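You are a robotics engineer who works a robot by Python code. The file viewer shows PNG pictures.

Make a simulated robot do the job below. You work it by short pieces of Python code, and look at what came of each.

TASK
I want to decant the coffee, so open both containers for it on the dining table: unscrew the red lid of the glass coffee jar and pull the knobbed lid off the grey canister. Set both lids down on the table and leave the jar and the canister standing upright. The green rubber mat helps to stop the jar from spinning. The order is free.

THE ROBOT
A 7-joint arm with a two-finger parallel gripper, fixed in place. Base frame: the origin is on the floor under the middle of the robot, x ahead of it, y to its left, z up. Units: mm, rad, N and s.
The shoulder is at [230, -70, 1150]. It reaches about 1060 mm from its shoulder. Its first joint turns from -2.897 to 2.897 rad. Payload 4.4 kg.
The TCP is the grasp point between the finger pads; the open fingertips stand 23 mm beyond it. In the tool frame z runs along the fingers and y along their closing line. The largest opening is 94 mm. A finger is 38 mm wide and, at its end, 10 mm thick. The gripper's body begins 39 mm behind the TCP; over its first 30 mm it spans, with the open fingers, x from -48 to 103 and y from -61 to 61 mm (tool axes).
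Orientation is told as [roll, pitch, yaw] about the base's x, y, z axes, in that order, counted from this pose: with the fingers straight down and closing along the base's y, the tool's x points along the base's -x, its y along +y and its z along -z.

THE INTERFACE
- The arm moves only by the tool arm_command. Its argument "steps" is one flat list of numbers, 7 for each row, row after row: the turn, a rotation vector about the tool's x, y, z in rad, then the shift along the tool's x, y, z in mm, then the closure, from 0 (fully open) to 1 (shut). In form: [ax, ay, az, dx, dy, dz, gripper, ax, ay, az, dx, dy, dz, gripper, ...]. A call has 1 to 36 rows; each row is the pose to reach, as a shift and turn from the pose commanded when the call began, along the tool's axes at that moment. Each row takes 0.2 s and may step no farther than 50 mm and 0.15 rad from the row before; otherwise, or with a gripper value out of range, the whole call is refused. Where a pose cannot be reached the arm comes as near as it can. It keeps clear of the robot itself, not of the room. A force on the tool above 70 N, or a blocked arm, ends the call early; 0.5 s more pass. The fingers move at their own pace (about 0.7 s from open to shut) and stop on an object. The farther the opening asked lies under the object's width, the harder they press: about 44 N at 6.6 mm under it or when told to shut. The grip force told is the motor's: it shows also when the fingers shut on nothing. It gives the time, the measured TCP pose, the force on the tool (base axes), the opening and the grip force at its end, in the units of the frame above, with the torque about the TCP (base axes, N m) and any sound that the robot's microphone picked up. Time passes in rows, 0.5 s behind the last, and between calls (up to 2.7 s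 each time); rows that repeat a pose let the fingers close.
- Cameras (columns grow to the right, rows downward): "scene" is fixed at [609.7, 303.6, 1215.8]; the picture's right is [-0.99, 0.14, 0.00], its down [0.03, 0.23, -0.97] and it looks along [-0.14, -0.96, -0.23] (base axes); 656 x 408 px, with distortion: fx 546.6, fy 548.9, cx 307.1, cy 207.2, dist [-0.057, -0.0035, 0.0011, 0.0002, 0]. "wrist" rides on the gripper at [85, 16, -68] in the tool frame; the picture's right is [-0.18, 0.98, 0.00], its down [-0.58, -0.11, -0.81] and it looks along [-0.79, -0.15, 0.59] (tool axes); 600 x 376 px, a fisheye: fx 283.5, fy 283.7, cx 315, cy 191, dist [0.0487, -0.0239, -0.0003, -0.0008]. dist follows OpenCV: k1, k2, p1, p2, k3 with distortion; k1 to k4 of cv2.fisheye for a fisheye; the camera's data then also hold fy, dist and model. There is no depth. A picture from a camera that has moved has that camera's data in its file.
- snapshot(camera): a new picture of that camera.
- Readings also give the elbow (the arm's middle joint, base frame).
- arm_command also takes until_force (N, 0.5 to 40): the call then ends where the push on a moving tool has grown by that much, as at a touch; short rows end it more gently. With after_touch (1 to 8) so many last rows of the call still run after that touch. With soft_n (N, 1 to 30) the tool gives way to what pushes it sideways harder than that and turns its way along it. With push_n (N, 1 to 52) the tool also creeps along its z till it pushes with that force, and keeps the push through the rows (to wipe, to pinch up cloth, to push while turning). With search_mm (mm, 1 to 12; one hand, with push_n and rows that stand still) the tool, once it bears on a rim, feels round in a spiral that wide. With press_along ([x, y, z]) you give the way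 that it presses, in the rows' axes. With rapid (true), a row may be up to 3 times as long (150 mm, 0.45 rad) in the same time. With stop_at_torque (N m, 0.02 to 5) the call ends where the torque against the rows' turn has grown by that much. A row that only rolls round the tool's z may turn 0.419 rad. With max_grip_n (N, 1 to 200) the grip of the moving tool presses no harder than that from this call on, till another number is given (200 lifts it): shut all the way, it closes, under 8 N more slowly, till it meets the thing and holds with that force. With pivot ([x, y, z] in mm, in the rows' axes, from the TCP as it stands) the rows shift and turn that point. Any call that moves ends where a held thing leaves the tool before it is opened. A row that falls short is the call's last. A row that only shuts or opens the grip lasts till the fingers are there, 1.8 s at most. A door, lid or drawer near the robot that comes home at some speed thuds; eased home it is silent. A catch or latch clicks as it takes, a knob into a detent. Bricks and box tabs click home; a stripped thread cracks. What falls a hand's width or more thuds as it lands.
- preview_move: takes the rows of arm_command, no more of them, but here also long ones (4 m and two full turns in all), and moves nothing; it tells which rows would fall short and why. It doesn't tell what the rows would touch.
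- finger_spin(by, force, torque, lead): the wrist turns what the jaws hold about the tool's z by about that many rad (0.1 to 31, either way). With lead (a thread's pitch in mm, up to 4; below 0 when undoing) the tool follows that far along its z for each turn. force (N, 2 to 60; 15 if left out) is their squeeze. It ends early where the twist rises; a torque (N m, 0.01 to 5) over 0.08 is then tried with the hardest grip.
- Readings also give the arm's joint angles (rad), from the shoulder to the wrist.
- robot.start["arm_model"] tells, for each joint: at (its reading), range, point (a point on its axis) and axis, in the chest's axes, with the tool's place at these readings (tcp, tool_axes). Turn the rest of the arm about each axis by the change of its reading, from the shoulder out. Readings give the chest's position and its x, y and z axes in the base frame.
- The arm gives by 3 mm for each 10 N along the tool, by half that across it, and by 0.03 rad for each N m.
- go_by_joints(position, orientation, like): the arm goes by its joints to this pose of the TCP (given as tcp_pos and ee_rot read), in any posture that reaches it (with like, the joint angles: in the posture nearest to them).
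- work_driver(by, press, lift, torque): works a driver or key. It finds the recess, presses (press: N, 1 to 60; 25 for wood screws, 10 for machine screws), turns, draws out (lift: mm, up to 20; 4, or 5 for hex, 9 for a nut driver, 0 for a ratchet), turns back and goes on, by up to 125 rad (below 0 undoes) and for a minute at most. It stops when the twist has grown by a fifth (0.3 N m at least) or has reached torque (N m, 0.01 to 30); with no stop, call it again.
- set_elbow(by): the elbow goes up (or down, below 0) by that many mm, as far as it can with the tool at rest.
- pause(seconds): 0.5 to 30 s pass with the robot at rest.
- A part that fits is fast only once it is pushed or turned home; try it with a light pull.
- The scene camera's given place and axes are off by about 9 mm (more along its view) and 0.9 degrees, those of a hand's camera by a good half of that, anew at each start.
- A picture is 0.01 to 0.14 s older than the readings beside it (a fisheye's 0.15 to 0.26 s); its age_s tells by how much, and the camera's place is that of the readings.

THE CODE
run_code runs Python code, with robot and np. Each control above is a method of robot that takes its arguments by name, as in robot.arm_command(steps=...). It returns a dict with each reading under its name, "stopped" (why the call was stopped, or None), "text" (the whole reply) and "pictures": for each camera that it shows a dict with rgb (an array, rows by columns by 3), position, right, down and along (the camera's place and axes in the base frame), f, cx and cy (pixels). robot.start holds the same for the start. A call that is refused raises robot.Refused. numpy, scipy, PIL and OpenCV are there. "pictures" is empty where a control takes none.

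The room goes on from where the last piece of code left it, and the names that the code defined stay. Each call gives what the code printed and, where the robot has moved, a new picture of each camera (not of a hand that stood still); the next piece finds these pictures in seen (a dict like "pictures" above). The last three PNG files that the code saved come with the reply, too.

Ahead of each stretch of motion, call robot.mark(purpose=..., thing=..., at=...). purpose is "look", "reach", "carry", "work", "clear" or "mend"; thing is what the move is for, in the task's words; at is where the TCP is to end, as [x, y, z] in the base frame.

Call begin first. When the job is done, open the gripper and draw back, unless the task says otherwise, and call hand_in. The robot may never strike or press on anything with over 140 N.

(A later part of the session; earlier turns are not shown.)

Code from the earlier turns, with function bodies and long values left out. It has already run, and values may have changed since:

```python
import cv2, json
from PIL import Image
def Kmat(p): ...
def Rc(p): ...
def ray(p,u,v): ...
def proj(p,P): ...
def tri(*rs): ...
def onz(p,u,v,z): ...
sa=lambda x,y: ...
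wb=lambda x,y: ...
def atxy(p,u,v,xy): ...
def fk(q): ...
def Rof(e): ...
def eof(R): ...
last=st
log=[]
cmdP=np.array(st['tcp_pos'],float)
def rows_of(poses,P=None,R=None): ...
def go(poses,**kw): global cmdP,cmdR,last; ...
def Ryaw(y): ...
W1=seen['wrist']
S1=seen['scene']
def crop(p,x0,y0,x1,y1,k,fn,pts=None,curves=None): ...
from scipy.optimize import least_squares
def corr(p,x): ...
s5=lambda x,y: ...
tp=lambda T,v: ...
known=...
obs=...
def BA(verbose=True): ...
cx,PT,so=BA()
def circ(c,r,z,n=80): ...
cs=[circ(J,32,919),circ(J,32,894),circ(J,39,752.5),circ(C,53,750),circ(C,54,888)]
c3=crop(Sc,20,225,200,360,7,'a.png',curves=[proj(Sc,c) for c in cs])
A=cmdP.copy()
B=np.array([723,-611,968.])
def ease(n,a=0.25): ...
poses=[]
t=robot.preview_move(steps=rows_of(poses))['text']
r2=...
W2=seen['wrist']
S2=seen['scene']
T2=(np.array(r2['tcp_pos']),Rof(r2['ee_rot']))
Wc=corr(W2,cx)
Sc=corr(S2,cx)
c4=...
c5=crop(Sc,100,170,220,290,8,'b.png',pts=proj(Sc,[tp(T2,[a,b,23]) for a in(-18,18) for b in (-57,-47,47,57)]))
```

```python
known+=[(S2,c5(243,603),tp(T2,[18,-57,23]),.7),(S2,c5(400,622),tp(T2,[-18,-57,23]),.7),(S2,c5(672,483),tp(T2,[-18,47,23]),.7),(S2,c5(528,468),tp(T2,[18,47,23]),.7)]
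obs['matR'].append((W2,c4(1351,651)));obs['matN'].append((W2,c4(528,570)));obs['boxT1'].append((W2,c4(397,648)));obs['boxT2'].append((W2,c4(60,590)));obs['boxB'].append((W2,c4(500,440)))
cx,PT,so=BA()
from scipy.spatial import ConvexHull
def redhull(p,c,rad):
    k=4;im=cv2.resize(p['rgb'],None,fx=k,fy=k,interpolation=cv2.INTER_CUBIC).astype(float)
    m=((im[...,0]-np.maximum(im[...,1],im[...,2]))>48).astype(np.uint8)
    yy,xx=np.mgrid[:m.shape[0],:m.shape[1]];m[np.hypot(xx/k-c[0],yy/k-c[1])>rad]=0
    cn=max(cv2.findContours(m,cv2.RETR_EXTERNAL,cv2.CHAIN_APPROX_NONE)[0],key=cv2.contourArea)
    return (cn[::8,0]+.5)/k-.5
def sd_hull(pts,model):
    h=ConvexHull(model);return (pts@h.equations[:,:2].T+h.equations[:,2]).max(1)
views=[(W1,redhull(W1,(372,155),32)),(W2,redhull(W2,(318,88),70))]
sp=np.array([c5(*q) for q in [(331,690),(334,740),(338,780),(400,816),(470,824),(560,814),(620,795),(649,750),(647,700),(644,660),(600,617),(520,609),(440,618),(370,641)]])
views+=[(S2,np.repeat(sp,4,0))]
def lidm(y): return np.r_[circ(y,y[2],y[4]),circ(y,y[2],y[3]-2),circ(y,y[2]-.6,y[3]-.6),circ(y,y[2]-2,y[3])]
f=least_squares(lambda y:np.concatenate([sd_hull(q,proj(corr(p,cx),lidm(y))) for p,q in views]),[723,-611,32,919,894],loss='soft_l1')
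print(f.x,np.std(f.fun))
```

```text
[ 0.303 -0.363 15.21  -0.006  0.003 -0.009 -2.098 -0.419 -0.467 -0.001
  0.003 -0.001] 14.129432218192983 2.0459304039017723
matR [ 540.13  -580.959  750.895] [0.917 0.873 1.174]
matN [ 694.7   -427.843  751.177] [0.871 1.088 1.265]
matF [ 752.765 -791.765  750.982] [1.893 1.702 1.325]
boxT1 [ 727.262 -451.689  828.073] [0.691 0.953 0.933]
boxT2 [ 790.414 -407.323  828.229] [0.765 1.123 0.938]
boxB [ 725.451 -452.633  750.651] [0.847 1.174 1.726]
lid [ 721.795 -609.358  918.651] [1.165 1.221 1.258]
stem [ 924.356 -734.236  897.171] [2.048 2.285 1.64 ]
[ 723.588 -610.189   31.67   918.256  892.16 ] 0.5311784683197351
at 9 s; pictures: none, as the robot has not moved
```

```python
A=cmdP.copy();B=np.array([724,-611,918.5]);yaw=-3.6
poses=[(A+(B-A)*u,Ryaw(yaw),0.14*u) for u in ease(6,0.35)]+[(B,Ryaw(yaw),1)]
r3=go(poses)
```

```text
t: 11.9
tcp_pos: [722.7, -609.9, 918.9]
ee_rot: [0.0, 0.001, 2.684]
contact_force: [0.6, -0.3, 1.6]
moment: [0.0, 0.0, 0.0]
grip_width: 64.6
grasp_force: 43.8
joint angles: [0.45, 1.108, -0.661, 1.389, 0.773, 0.906, 2.274]
elbow: [610.4, -282.5, 1328.4]
joints allow a turn about the tool's z of: [0.873, -6.283]
chest position: [231.5, -1.5, 1150.0]
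chest axes: [[1.0, 0.0, -0.0014], [0.0, 1.0, 0.001], [0.0014, -0.001, 1.0]]
at 12 s; pictures: scene, wrist
```

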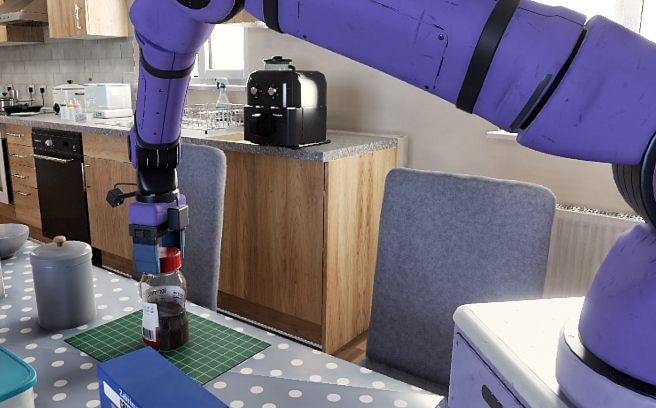

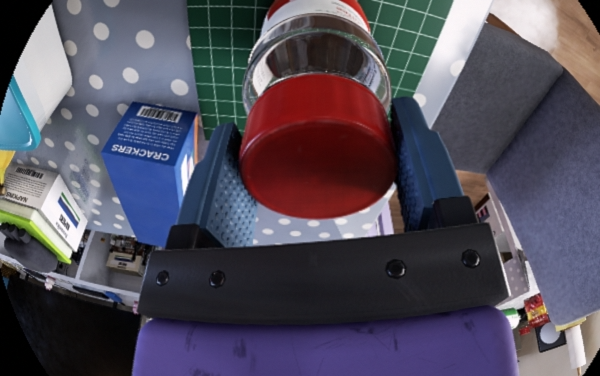

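```python
W3=seen['wrist'];S3=seen['scene']
robot.mark(purpose='work',thing='red lid of the glass coffee jar',at=[723,-610,919])
B=cmdP.copy()
poses=[(B,Ryaw(yaw),1)]*4+[(B,Ryaw(yaw+0.45*u),1) for u in ease(7,0.3)]
r4=go(poses,push_n=30)
S4=robot.snapshot(camera='scene')['pictures']['scene']
im=np.hstack([p['rgb'][220:360,115:215] for p in (S3,S4)]);Image.fromarray(im).resize((1400,980),Image.BICUBIC).save('a.png')
```

```text
t: 14.5
tcp_pos: [720.8, -613.8, 919.3]
ee_rot: [0.014, 0.007, 3.117]
contact_force: [-3.3, -1.7, 30.4]
moment: [-0.12, -0.06, -0.43]
grip_width: 64.6
grasp_force: 44.0
joint angles: [0.497, 1.084, -0.578, 1.386, 0.681, 0.859, 1.894]
elbow: [595.4, -293.4, 1338.5]
joints allow a turn about the tool's z of: [1.396, -5.934]
chest position: [230.6, -1.1, 1149.8]
chest axes: [[1.0, -0.0001, -0.0006], [0.0001, 1.0, 0.0003], [0.0006, -0.0003, 1.0]]
at 14 s; pictures: scene, wrist, a.png
```

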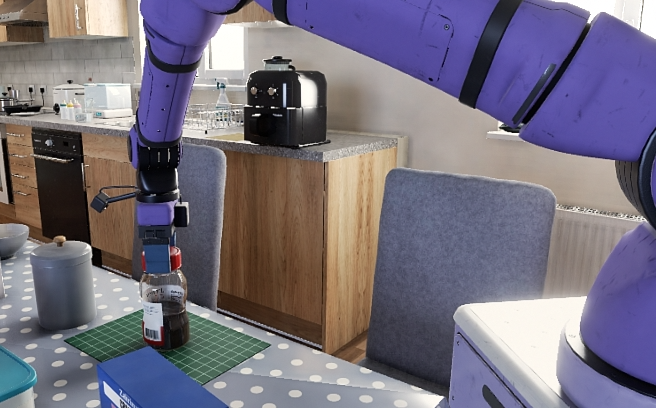

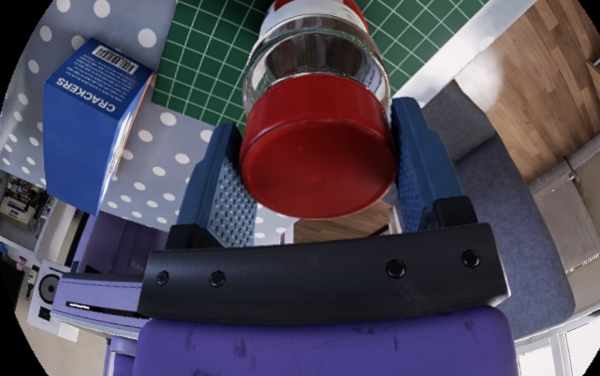

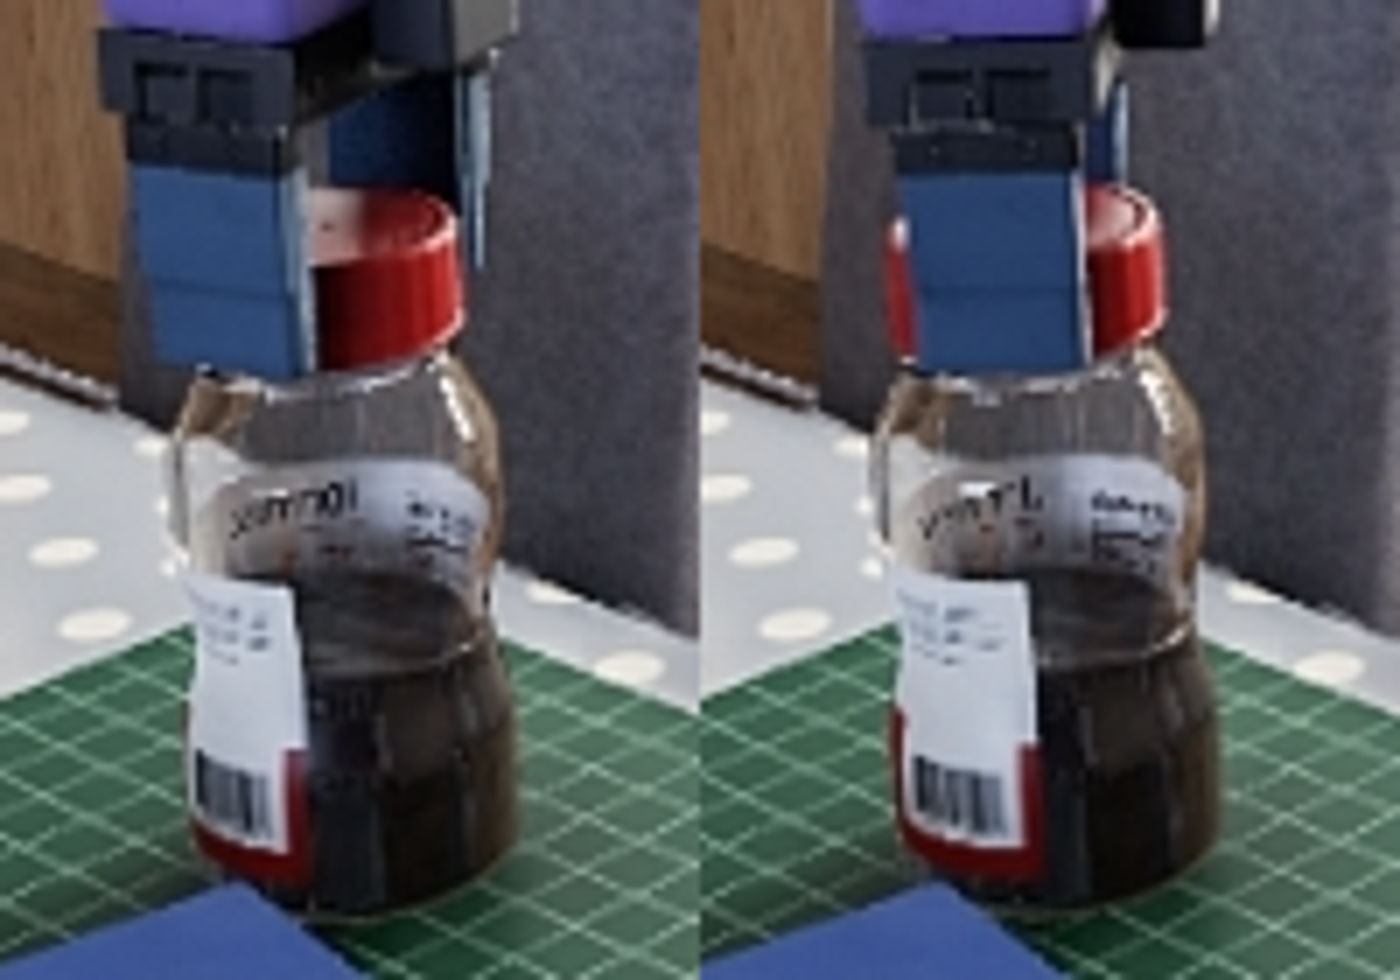

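```python
W4=seen['wrist'];yaw=-3.15
def rel(rows,**kw):
    global last
    r=robot.arm_command(steps=[float(x) for q in rows for x in q],**kw);last=r;log.append(r);print(r['text']);return r
r5=rel([[0,0,-0.8*u,0,0,0,1] for u in ease(8,0.25)],push_n=33)
yaw+=0.8
S5=robot.snapshot(camera='scene')['pictures']['scene']
im=np.hstack([p['rgb'][220:360,115:215] for p in (S4,S5)]);Image.fromarray(im).resize((1400,980),Image.BICUBIC).save('a.png')
```

```text
t: 16.4
tcp_pos: [720.7, -614.1, 919.8]
ee_rot: [0.013, 0.001, -2.359]
contact_force: [-1.7, 0.1, 34.2]
moment: [-0.06, -0.11, -0.12]
grip_width: 64.6
grasp_force: 44.1
joint angles: [0.599, 1.038, -0.401, 1.384, 0.49, 0.803, 1.199]
elbow: [567.5, -318.2, 1356.3]
joints allow a turn about the tool's z of: [2.094, -5.061]
chest position: [230.6, -1.0, 1149.8]
chest axes: [[1.0, 0.0001, -0.0005], [-0.0001, 1.0, 0.0003], [0.0005, -0.0003, 1.0]]
at 16 s; pictures: scene, wrist, a.png
```

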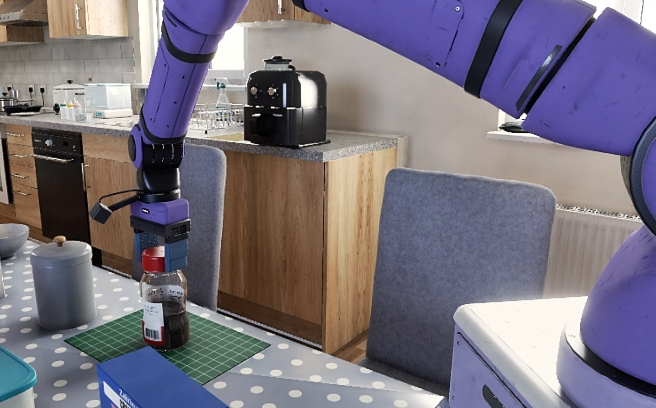

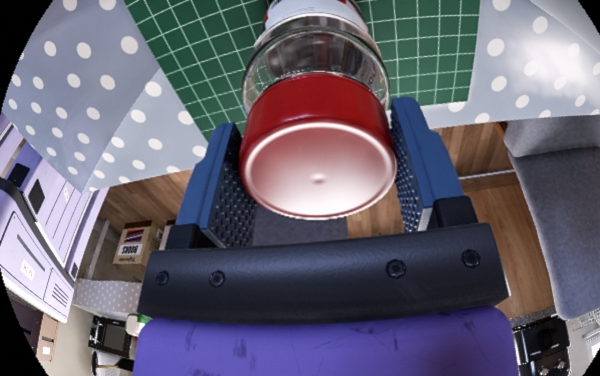

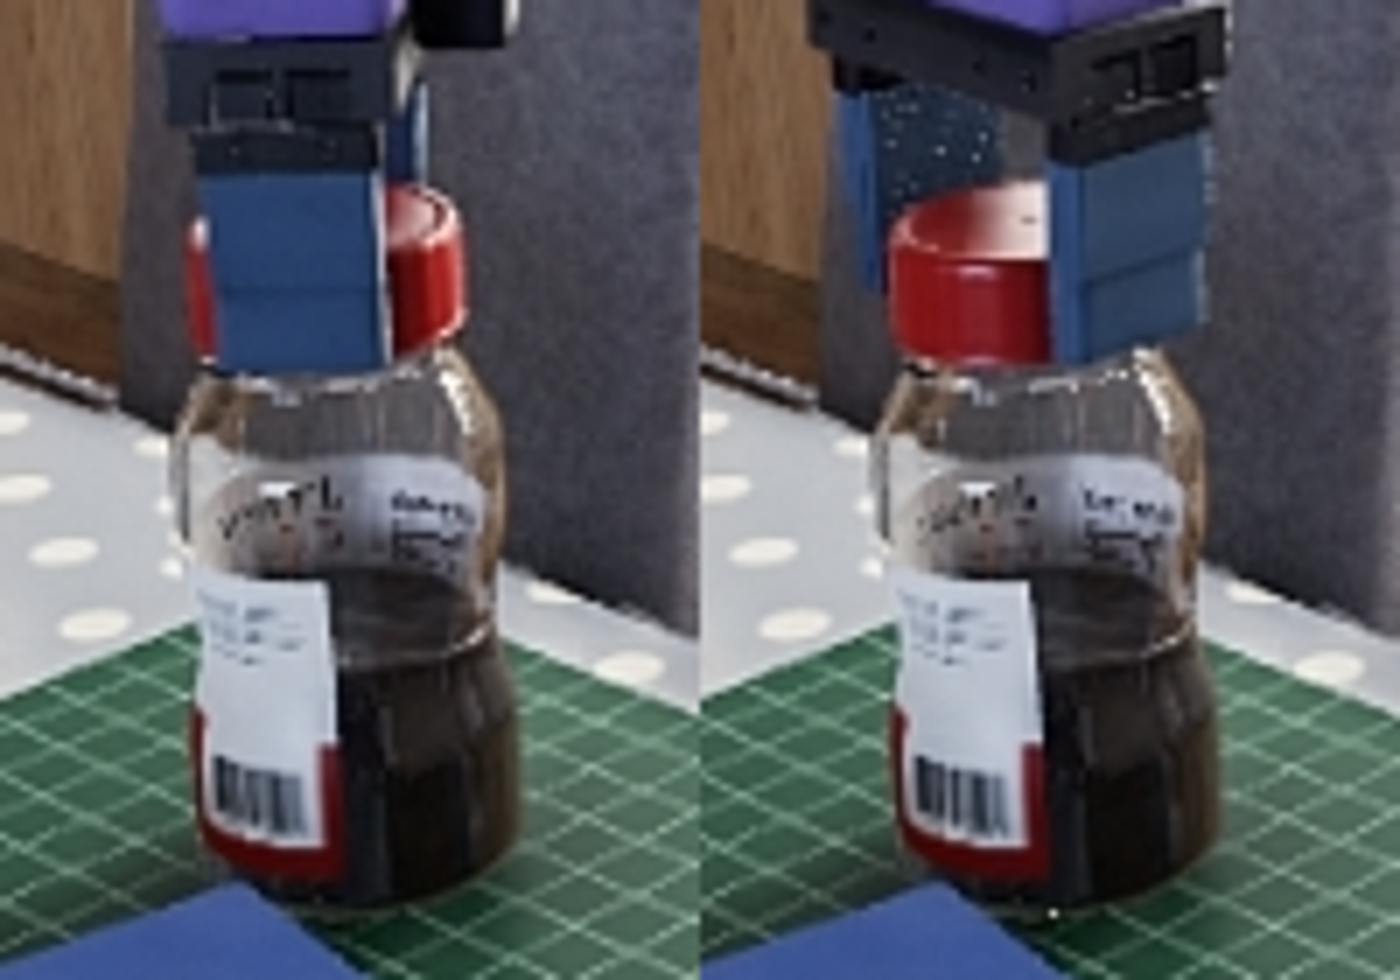

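```python
W5=seen['wrist']
r6=rel([[0,0,-4.5*u,0,0,0,1] for u in ease(20,0.2)],push_n=8)
yaw+=4.5
S6=robot.snapshot(camera='scene')['pictures']['scene']
im=np.hstack([p['rgb'][220:360,115:215] for p in (S5,S6)]);Image.fromarray(im).resize((1400,980),Image.BICUBIC).save('a.png')
```

```text
t: 20.8
tcp_pos: [722.4, -612.2, 921.0]
ee_rot: [0.005, 0.001, 2.149]
contact_force: [1.7, 0.3, 6.6]
moment: [-0.13, 0.05, -0.03]
grip_width: 64.6
grasp_force: 43.6
joint angles: [1.175, 1.082, 0.592, 1.384, -0.698, 0.887, -2.532]
elbow: [418.3, -456.0, 1337.4]
joints allow a turn about the tool's z of: [6.283, -0.698]
chest position: [231.2, -1.5, 1148.5]
chest axes: [[1.0, 0.0, -0.0012], [0.0, 1.0, 0.0012], [0.0012, -0.0012, 1.0]]
at 21 s; pictures: scene, wrist, a.png
```

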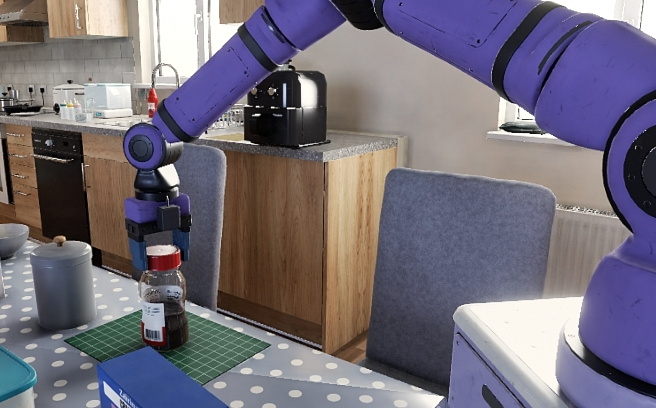

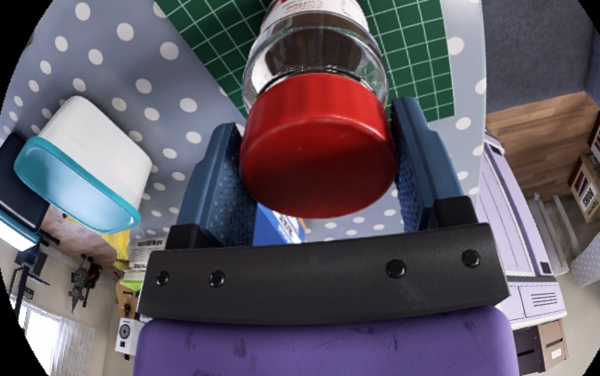

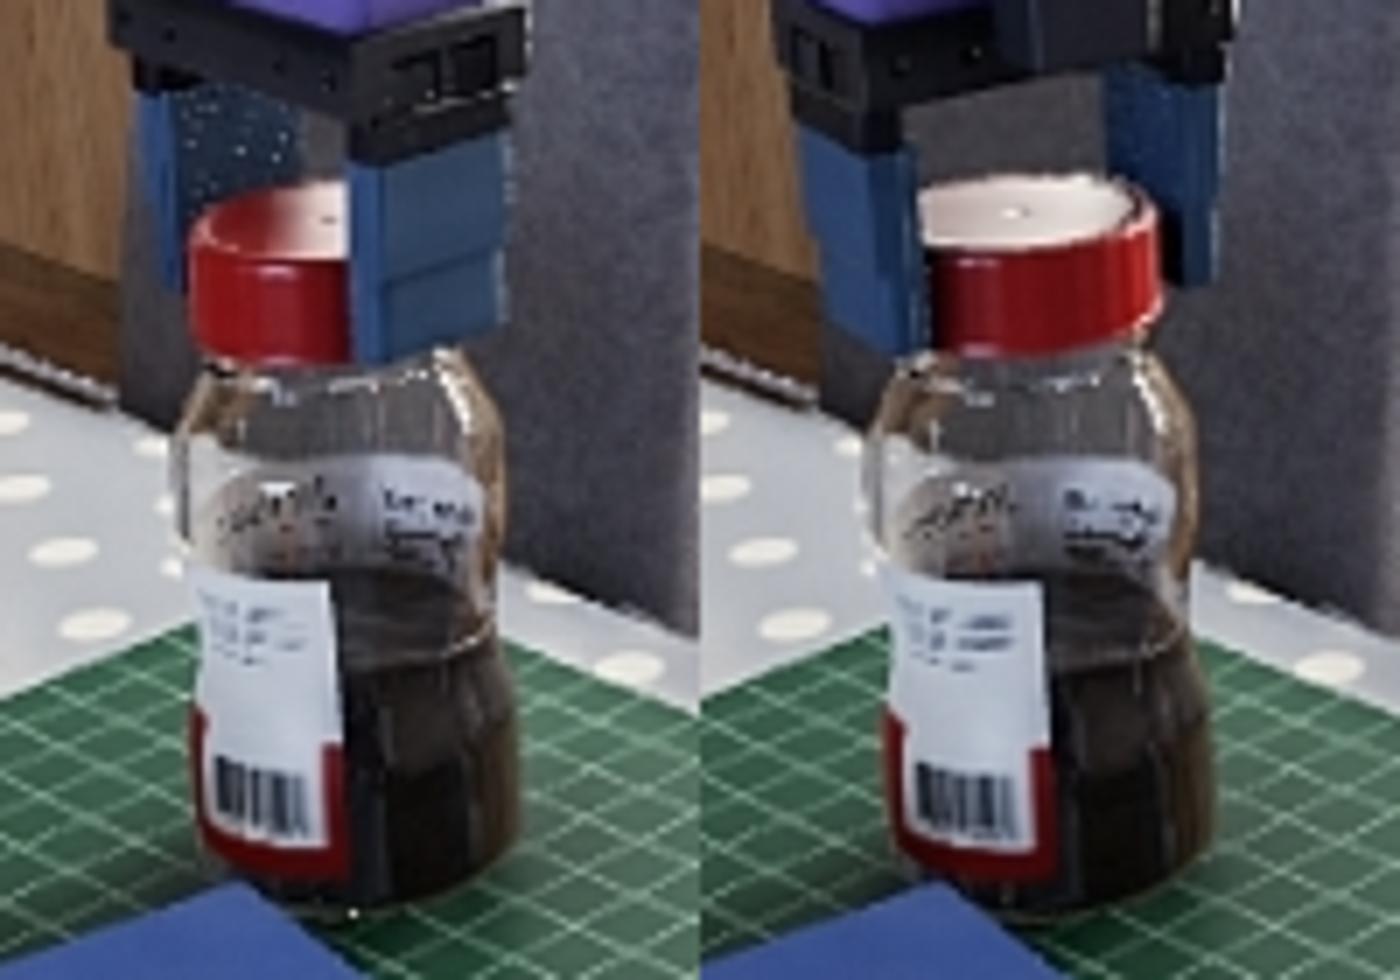

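```python
W6=seen['wrist']
r7=rel([[0,0,-0.12,0,0,-0.5,1],[0,0,-0.24,0,0,-1.5,1],[0,0,-0.3,0,0,-3,1],[0,0,-0.3,0,0,-5.5,1],[0,0,-0.3,0,0,-8,1]])
yaw+=0.3
S7=robot.snapshot(camera='scene')['pictures']['scene']
im=np.hstack([p['rgb'][220:360,115:215] for p in (S6,S7)]);Image.fromarray(im).resize((1400,980),Image.BICUBIC).save('a.png')
```

```text
t: 22.0
tcp_pos: [721.0, -610.4, 927.0]
ee_rot: [0.002, -0.002, 2.445]
contact_force: [0.3, -1.1, 0.9]
moment: [-0.03, -0.01, 0.02]
grip_width: 64.6
grasp_force: 44.1
joint angles: [1.208, 1.093, 0.651, 1.393, -0.754, 0.911, -2.794]
elbow: [407.6, -462.3, 1335.1]
joints allow a turn about the tool's z of: [6.283, -0.349]
chest position: [231.4, -1.7, 1148.5]
chest axes: [[1.0, 0.0, -0.0013], [0.0, 1.0, 0.0014], [0.0013, -0.0014, 1.0]]
at 22 s; pictures: scene, wrist, a.png
```

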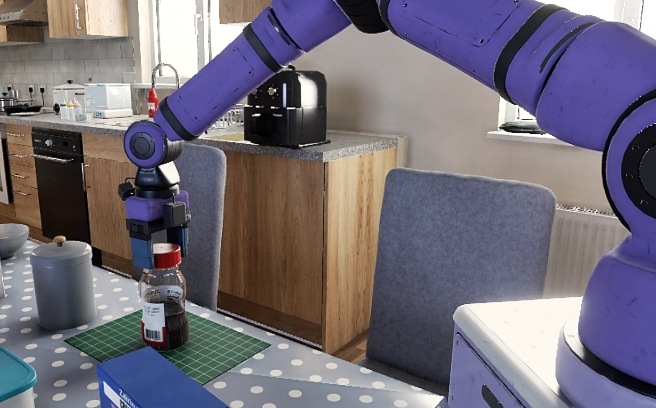

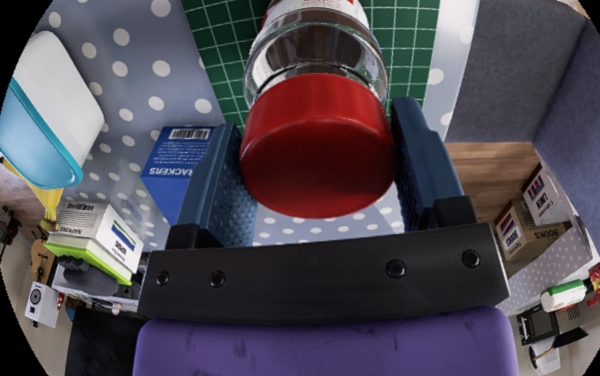

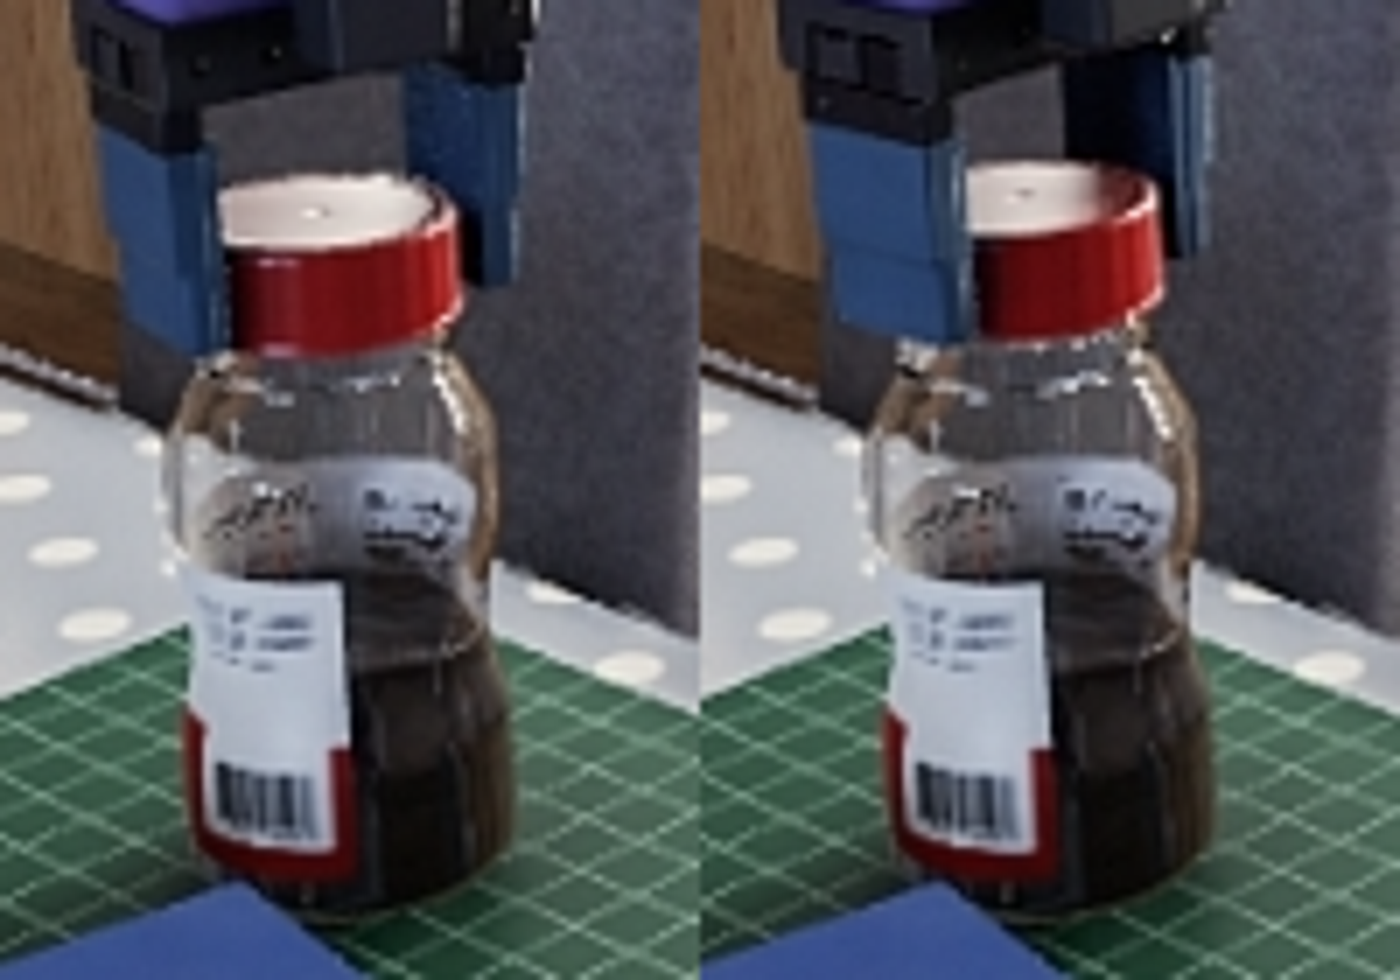

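```python
W7=seen['wrist']
def topdown(p,z=749,x0=300,x1=1200,y0=-1000,y1=-200,k=0.75):
    xs=np.arange(x0,x1,1/k);ys=np.arange(y1,y0,-1/k);X,Y=np.meshgrid(xs,ys)
    uv=proj(corr(p,cx),np.c_[X.ravel(),Y.ravel(),np.full(X.size,z)]).reshape(*X.shape,2).astype(np.float32)
    im=cv2.remap(p['rgb'],uv[...,0],uv[...,1],cv2.INTER_LINEAR)
    for x in range(x0,x1,100): cv2.line(im,(int((x-x0)*k),0),(int((x-x0)*k),2000),(255,255,0),1);cv2.putText(im,str(x),(int((x-x0)*k)+2,12),0,.4,(255,0,0))
    for y in range(y0,y1,100): cv2.line(im,(0,int((y1-y)*k)),(2000,int((y1-y)*k)),(255,255,0),1);cv2.putText(im,str(y),(2,int((y1-y)*k)-2),0,.4,(255,0,0))
    return im
Image.fromarray(np.vstack([np.hstack([topdown(W1),topdown(W2)]),np.hstack([topdown(S1),topdown(W6)])])).save('a.png')
```

```text
at 22 s; pictures: a.png
```

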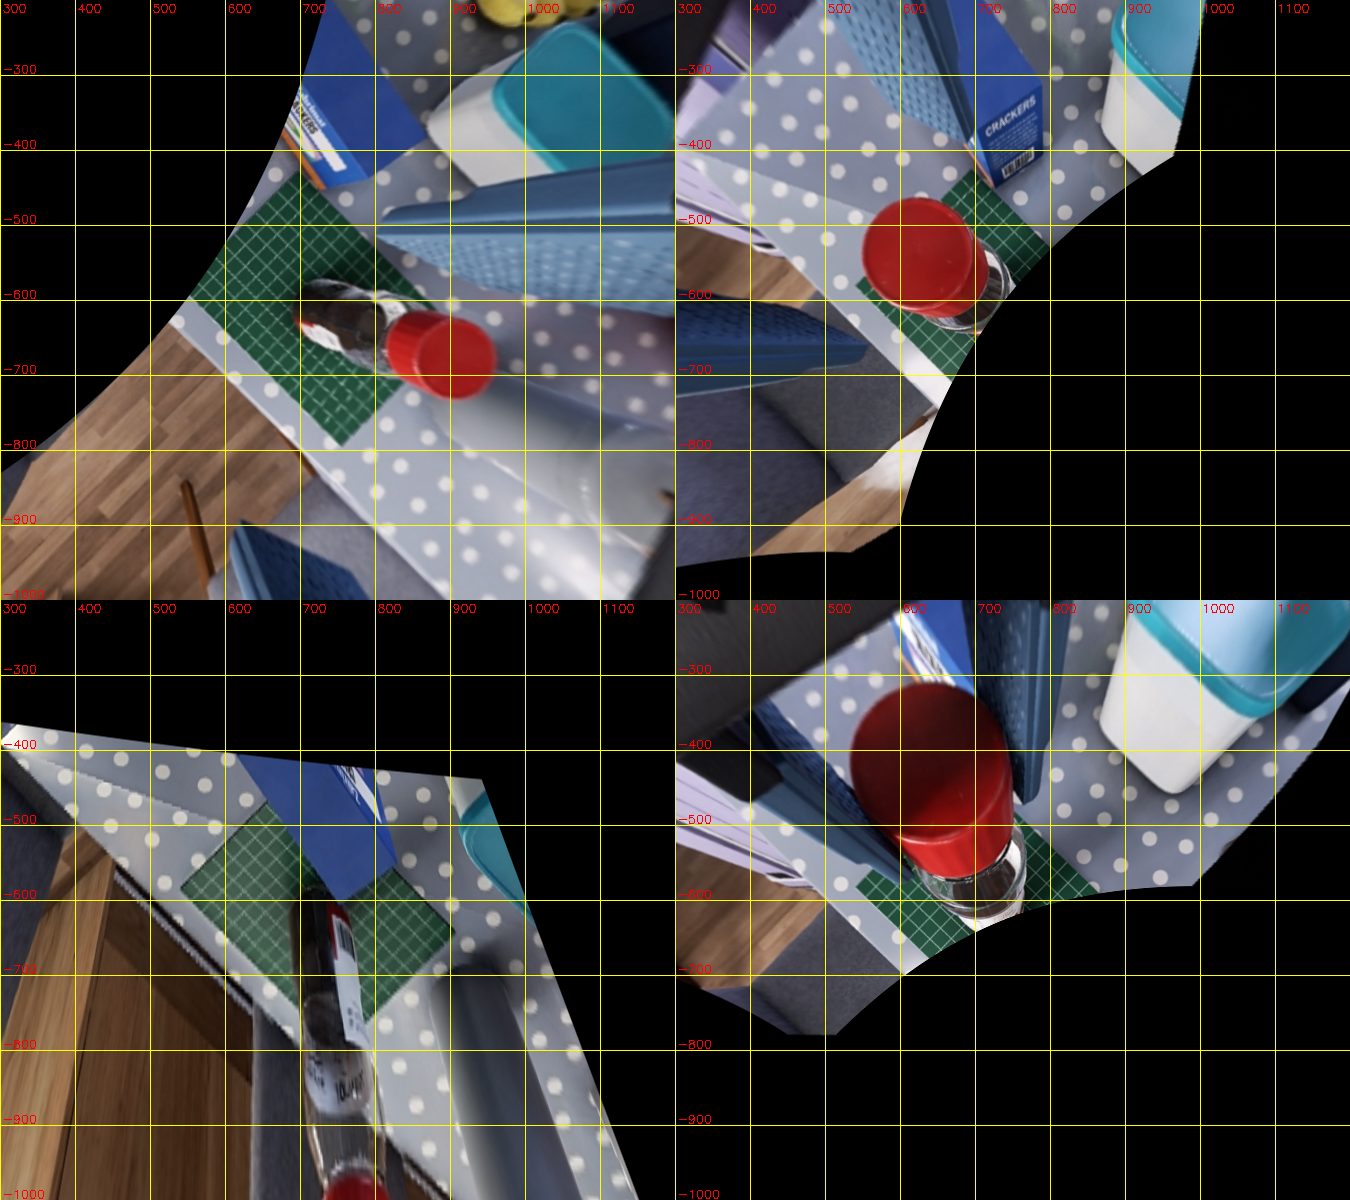

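```python
from scipy.interpolate import BSpline
def bpath(ctrl,us,k=3):
    ctrl=np.array(ctrl,float);n=len(ctrl);k=min(k,n-1)
    sp=BSpline(np.r_[[0]*k,np.linspace(0,1,n-k+1),[1]*k],ctrl,k);P=sp(np.linspace(0,1,600))
    L=np.r_[0,np.cumsum(np.linalg.norm(np.diff(P,axis=0),axis=1))]
    return np.array([np.interp(np.array(us)*L[-1],L,P[:,i]) for i in range(3)]).T
cmdP=np.array([722,-611,927.]);cmdR=Ryaw(yaw)
us=ease(17,0.35)
P=bpath([cmdP,[722,-611,955],[722,-611,978],[800,-563,975],[870,-521,930],[870,-521,850],[870,-521,784]],us)
print(P)
poses=[(p,Ryaw(yaw+(2.32-yaw)*np.clip((u-.1)/.7,0,1)),1) for p,u in zip(P,us)]
t=robot.preview_move(steps=rows_of(poses))['text'];print(t)
if 'every row' in t:
    robot.mark(purpose='carry',thing='red lid of the glass coffee jar',at=[870,-520,775])
    r8=go(poses);yaw=2.32
```

```text
[[ 722.    -611.     929.667]
 [ 722.034 -610.979  937.67 ]
 [ 722.577 -610.645  950.987]
 [ 728.624 -606.924  967.736]
 [ 747.912 -595.057  974.603]
 [ 772.875 -579.741  973.862]
 [ 799.434 -563.533  967.749]
 [ 824.658 -548.257  956.164]
 [ 846.395 -535.167  937.32 ]
 [ 860.898 -526.461  910.705]
 [ 867.229 -522.663  879.91 ]
 [ 869.288 -521.427  850.676]
 [ 869.845 -521.093  826.678]
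 [ 869.976 -521.015  808.007]
 [ 869.998 -521.001  794.67 ]
 [ 870.    -521.     786.667]
 [ 870.    -521.     784.   ]]
every row is in reach
t: 26.3
tcp_pos: [869.1, -519.6, 784.8]
ee_rot: [0.003, -0.004, 2.324]
contact_force: [0.3, 0.5, -0.4]
moment: [0.0, 0.02, 0.04]
grip_width: 64.6
grasp_force: 44.3
joint angles: [0.881, 1.388, 0.572, 1.058, -0.757, 0.892, -2.55]
elbow: [546.2, -412.8, 1200.5]
joints allow a turn about the tool's z of: [6.283, -0.524]
chest position: [231.6, -1.5, 1148.5]
chest axes: [[1.0, 0.0, -0.0015], [0.0, 1.0, 0.0012], [0.0015, -0.0012, 1.0]]
at 26 s; pictures: scene, wrist
```

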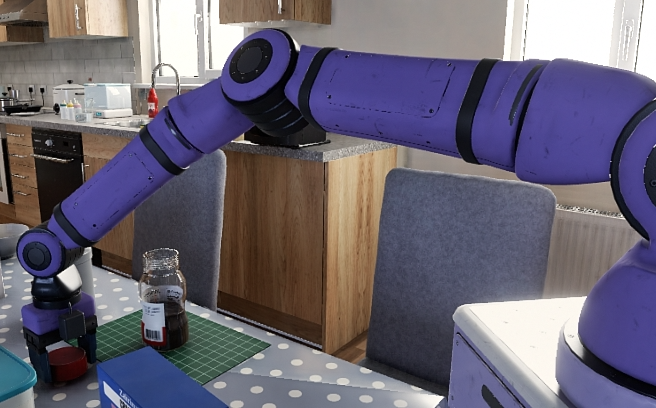

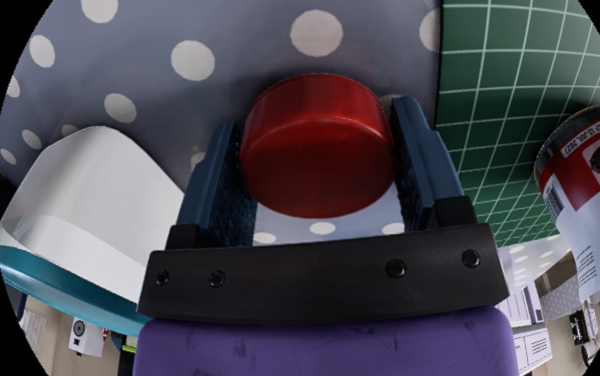

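```python
W8=seen['wrist'];A=cmdP.copy()
r9=go([(A-[0,0,d],Ryaw(yaw),1) for d in (3,5.5,7.5,9,10.5,12,13.5,15)],until_force=3)
```

```text
t: 28.1
tcp_pos: [871.1, -520.8, 775.2]
ee_rot: [0.003, -0.004, 2.324]
contact_force: [0.2, -0.3, -0.3]
moment: [-0.01, -0.01, 0.02]
grip_width: 64.6
grasp_force: 44.1
joint angles: [0.876, 1.403, 0.571, 1.04, -0.757, 0.888, -2.553]
elbow: [545.3, -413.4, 1193.8]
joints allow a turn about the tool's z of: [6.283, -0.524]
chest position: [231.6, -1.5, 1148.5]
chest axes: [[1.0, 0.0, -0.0015], [0.0, 1.0, 0.0012], [0.0015, -0.0012, 1.0]]
stopped in row 6: the force on the tool changed by as much as was asked; the commanded pose now lies on the row's line, as far along as the tool got
at 28 s; pictures: scene, wrist
```

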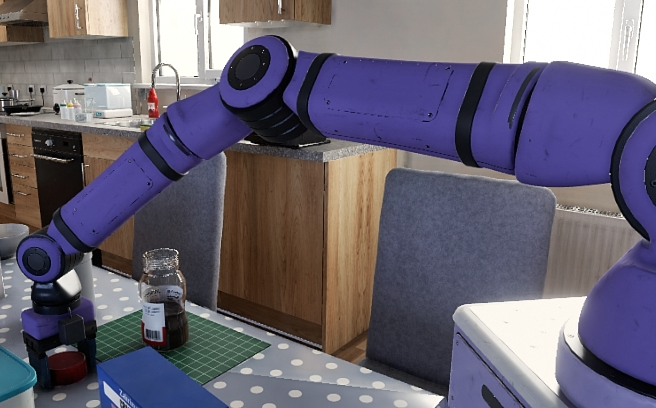

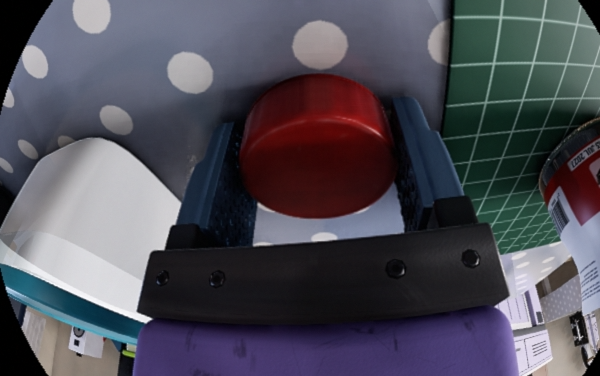

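```python
W9=seen['wrist']
def Rt(az,th):
    a=np.array([np.cos(az),np.sin(az),0]);up=np.array([0,0,1.])
    x=np.cos(th)*a+np.sin(th)*up;z=np.sin(th)*a-np.cos(th)*up
    return np.array([x,np.cross(z,x),z]).T
C=PT['stem'][:2];Sc=corr(S1,cx)
for n,q in dict(top=(278,74),l=(232,103),r=(322,97),under=(280,122),base=(281,148),stl=(259,135),str=(303,135),rimL=(70,225),rimLb=(76,268),rimR=(502,165),rimRb=(508,215)).items(): print(n,atxy(Sc,*c3(*q),C))
def boxpts(x,y,z,n=5): return np.array(np.meshgrid(np.linspace(*x,n),np.linspace(*y,n),np.linspace(*z,n))).reshape(3,-1).T
def handpts(w): return np.r_[boxpts((-19,19),(w/2,w/2+14),(-39,23)),boxpts((-19,19),(-w/2-14,-w/2),(-39,23)),boxpts((-48,103),(-61,61),(-100,-39),7),boxpts((-50,50),(-55,55),(-225,-100))]
def dcyl(P,c,r,zt):
    dr=np.hypot(*(P[:,:2]-c).T)-r;dz=P[:,2]-zt
    return np.where((dr>0)&(dz>0),np.hypot(dr,dz),np.maximum(dr,dz)).min()
def clear(poses):
    for p,R,g in poses:
        H=p+handpts(94*(1-g))@R.T
        print(np.round(p),'jar %.0f can %.0f knob %.0f'%(dcyl(H,[723,-611],41,918),dcyl(H,C,55,895),dcyl(H,C,12,918)))
AZ=np.radians(-52);TH=np.radians(38)
G=np.array([C[0],C[1],929.]);RG=Rt(AZ,TH)
cmdP=np.array([870.5,-521,775.]);cmdR=Ryaw(yaw)
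PRE=G+[0,0,38]-np.array([np.cos(AZ),np.sin(AZ),0])*14
us=ease(18,0.3)
P=bpath([cmdP,[870.5,-521,860],[870.5,-521,960],[885,-620,1005],[908,-705,992],PRE],us)
sm=lambda u,a,b:(lambda t:t*t*(3-2*t))(np.clip((u-a)/(b-a),0,1))
poses=[(cmdP,cmdR,0.12)]+[(p,Rt((yaw-np.pi)+(AZ-yaw+np.pi)*sm(u,.2,.95),TH*sm(u,.2,.95)),0.12+0.33*sm(u,.3,.9)) for p,u in zip(P,us)]
clear(poses)
print(robot.preview_move(steps=rows_of(poses+[(G,RG,.5),(G+[0,0,60],RG,1),([545,-450,950],RG,1),([545,-450,805],RG,1)]))['text'])
```

```text
top [ 922.573 -734.785  916.386]
l [ 934.093 -731.116  909.831]
r [ 912.646 -737.719  908.779]
under [ 923.273 -734.57   903.123]
base [ 923.678 -734.445  895.91 ]
stl [ 928.558 -732.915  900.193]
str [ 918.119 -736.127  898.828]
rimL [ 974.043 -716.102  882.293]
rimLb [ 973.858 -716.181  870.339]
rimR [ 869.855 -748.037  884.878]
rimRb [ 869.481 -748.111  870.498]
[ 870. -521.  775.] jar 68 can 45 knob 88
[ 871. -521.  778.] jar 68 can 45 knob 88
[ 871. -521.  786.] jar 68 can 45 knob 88
[ 871. -521.  801.] jar 68 can 45 knob 88
[ 871. -521.  820.] jar 68 can 45 knob 88
[ 871. -522.  846.] jar 68 can 45 knob 88
[ 871. -523.  876.] jar 67 can 49 knob 87
[ 871. -526.  907.] jar 70 can 71 knob 92
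[ 872. -535.  936.] jar 71 can 101 knob 108
[ 875. -551.  962.] jar 72 can 107 knob 127
[ 879. -575.  980.] jar 80 can 100 knob 124
[ 884. -603.  991.] jar 92 can 94 knob 106
[ 890. -633.  995.] jar 96 can 86 knob 90
[ 897. -663.  995.] jar 99 can 73 knob 75
[ 904. -687.  990.] jar 105 can 65 knob 59
[ 909. -705.  983.] jar 111 can 58 knob 44
[ 913. -716.  975.] jar 114 can 50 knob 34
[ 915. -722.  969.] jar 115 can 44 knob 28
[ 916. -723.  967.] jar 115 can 42 knob 26
every row is in reach
at 28 s; pictures: scene, wrist
```

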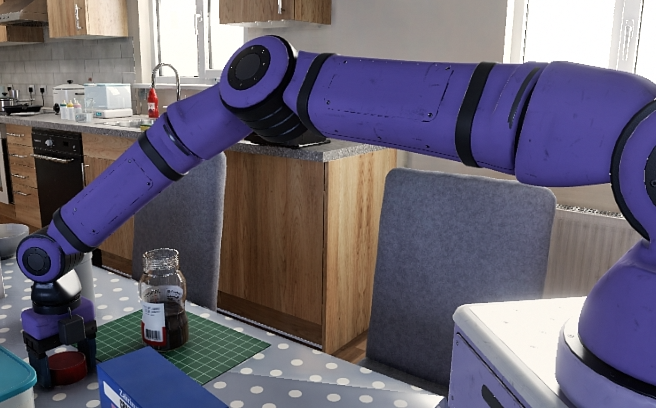

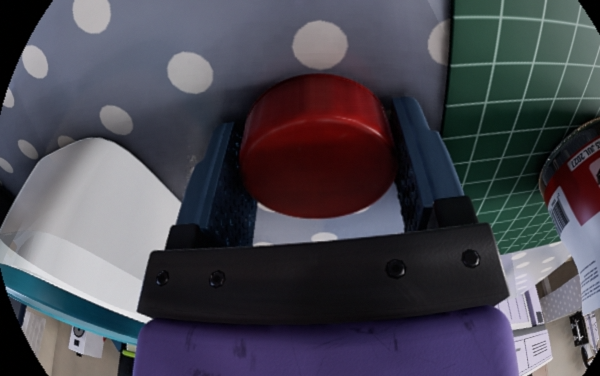

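```python
robot.mark(purpose='clear',thing='red lid of the glass coffee jar',at=[870,-521,775])
r10=go(poses[:1])
if r10['grip_width']>76:
    robot.mark(purpose='reach',thing='knobbed lid of the grey canister',at=[float(v) for v in G])
    r11=go(poses[1:])
```

```text
t: 28.9
tcp_pos: [871.3, -521.1, 774.9]
ee_rot: [0.003, -0.006, 2.324]
contact_force: [0.4, -0.3, 0.2]
mean force: [0.23, -0.03, 0.33]
moment: [-0.01, -0.01, -0.01]
grip_width: 82.3
grasp_force: 0.1
joint angles: [0.876, 1.405, 0.571, 1.037, -0.756, 0.892, -2.557]
elbow: [547.6, -413.3, 1193.5]
joints allow a turn about the tool's z of: [6.283, -0.524]
chest position: [231.6, -1.5, 1148.5]
chest axes: [[1.0, 0.0, -0.0015], [0.0, 1.0, 0.0012], [0.0015, -0.0012, 1.0]]
t: 32.8
tcp_pos: [914.5, -723.5, 968.3]
ee_rot: [0.001, 0.665, 2.237]
contact_force: [1.0, -0.5, -0.3]
moment: [-0.02, -0.01, -0.03]
grip_width: 53.5
grasp_force: 0.1
joint angles: [0.916, 1.264, 0.466, 0.841, -0.948, 0.536, -2.45]
elbow: [523.8, -424.6, 1256.5]
joints allow a turn about the tool's z of: [6.283, -0.524]
chest position: [231.6, -1.7, 1148.5]
chest axes: [[1.0, 0.0, -0.0015], [0.0, 1.0, 0.0014], [0.0015, -0.0014, 1.0]]
at 33 s; pictures: scene, wrist
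```

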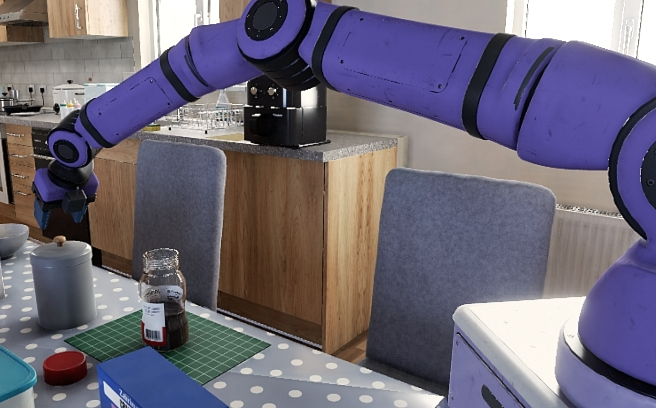

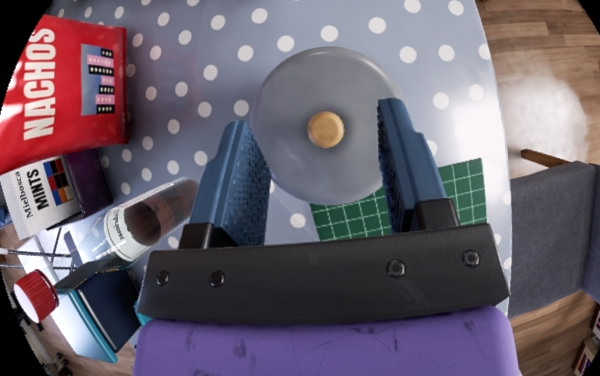

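```python
W11=seen['wrist'];S11=seen['scene'];T11=(np.array(r11['tcp_pos']),Rof(r11['ee_rot']))
Wc=corr(W11,cx);Sc=corr(S11,cx)
c6=crop(Wc,210,30,500,240,5,'a.png',curves=[proj(Wc,circ(C,11.2,910)),proj(Wc,circ(C,54.5,884))],pts=proj(Wc,[PT['matF']]+[tp(T11,[a,b,23]) for a in(-18,18) for b in (-26.7,26.7)]))
c7=crop(Sc,10,160,120,270,9,'b.png',curves=[proj(Sc,circ(C,11.2,910))],pts=proj(Sc,[tp(T11,[a,b,23]) for a in(-18,18) for b in (-26.7,26.7,-36.7,36.7)]))
print(onz(Wc,326,129,910),onz(Wc,185,195,749))
```

```text
[ 925.597 -735.975  910.   ] [1053.914 -551.496  749.   ]
at 33 s; pictures: a.png, b.png
```

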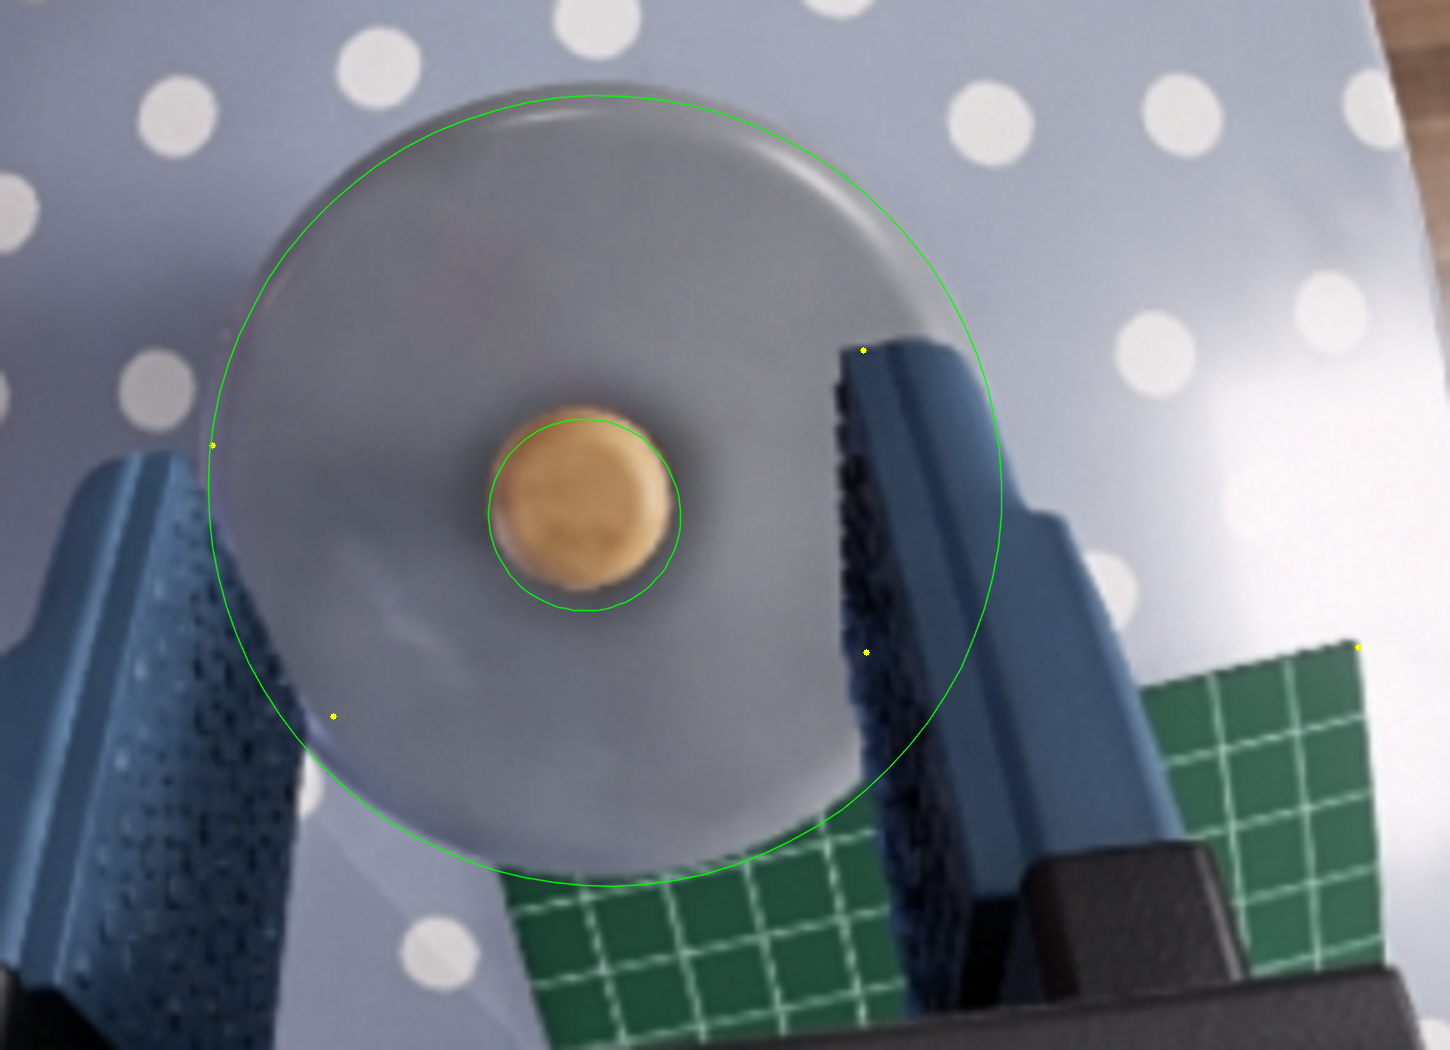

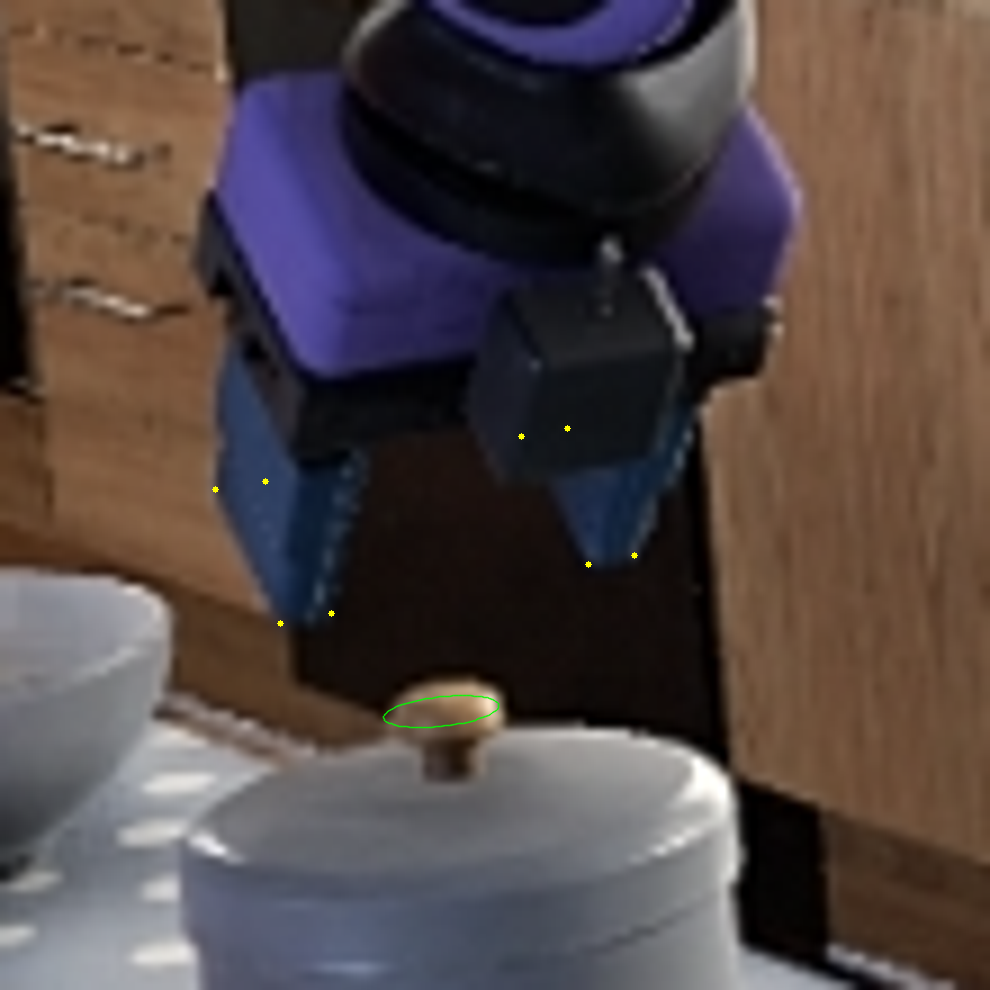

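```python
G=np.array([923.7,-735.7,928.]);A=cmdP.copy()
us=ease(6,0.35)
P=bpath([A,G+[0,0,18],G],us)
poses=[(p,RG,0.45+0.17*u) for p,u in zip(P,us)]+[(G,RG,1)]
r12=go(poses)
S12=robot.snapshot(camera='scene')['pictures']['scene']
crop(S12,10,190,120,340,7,'a.png')
```

```text
t: 34.9
tcp_pos: [923.9, -734.8, 929.0]
ee_rot: [-0.003, 0.661, 2.237]
contact_force: [0.6, 0.2, -0.2]
moment: [-0.01, 0.09, -0.02]
grip_width: 19.4
grasp_force: 44.0
joint angles: [0.901, 1.37, 0.489, 0.705, -0.93, 0.552, -2.517]
elbow: [534.9, -422.6, 1208.2]
joints allow a turn about the tool's z of: [6.283, -0.524]
chest position: [231.6, -1.6, 1148.5]
chest axes: [[1.0, 0.0, -0.0015], [0.0, 1.0, 0.0013], [0.0015, -0.0013, 1.0]]
at 35 s; pictures: scene, wrist, a.png
```

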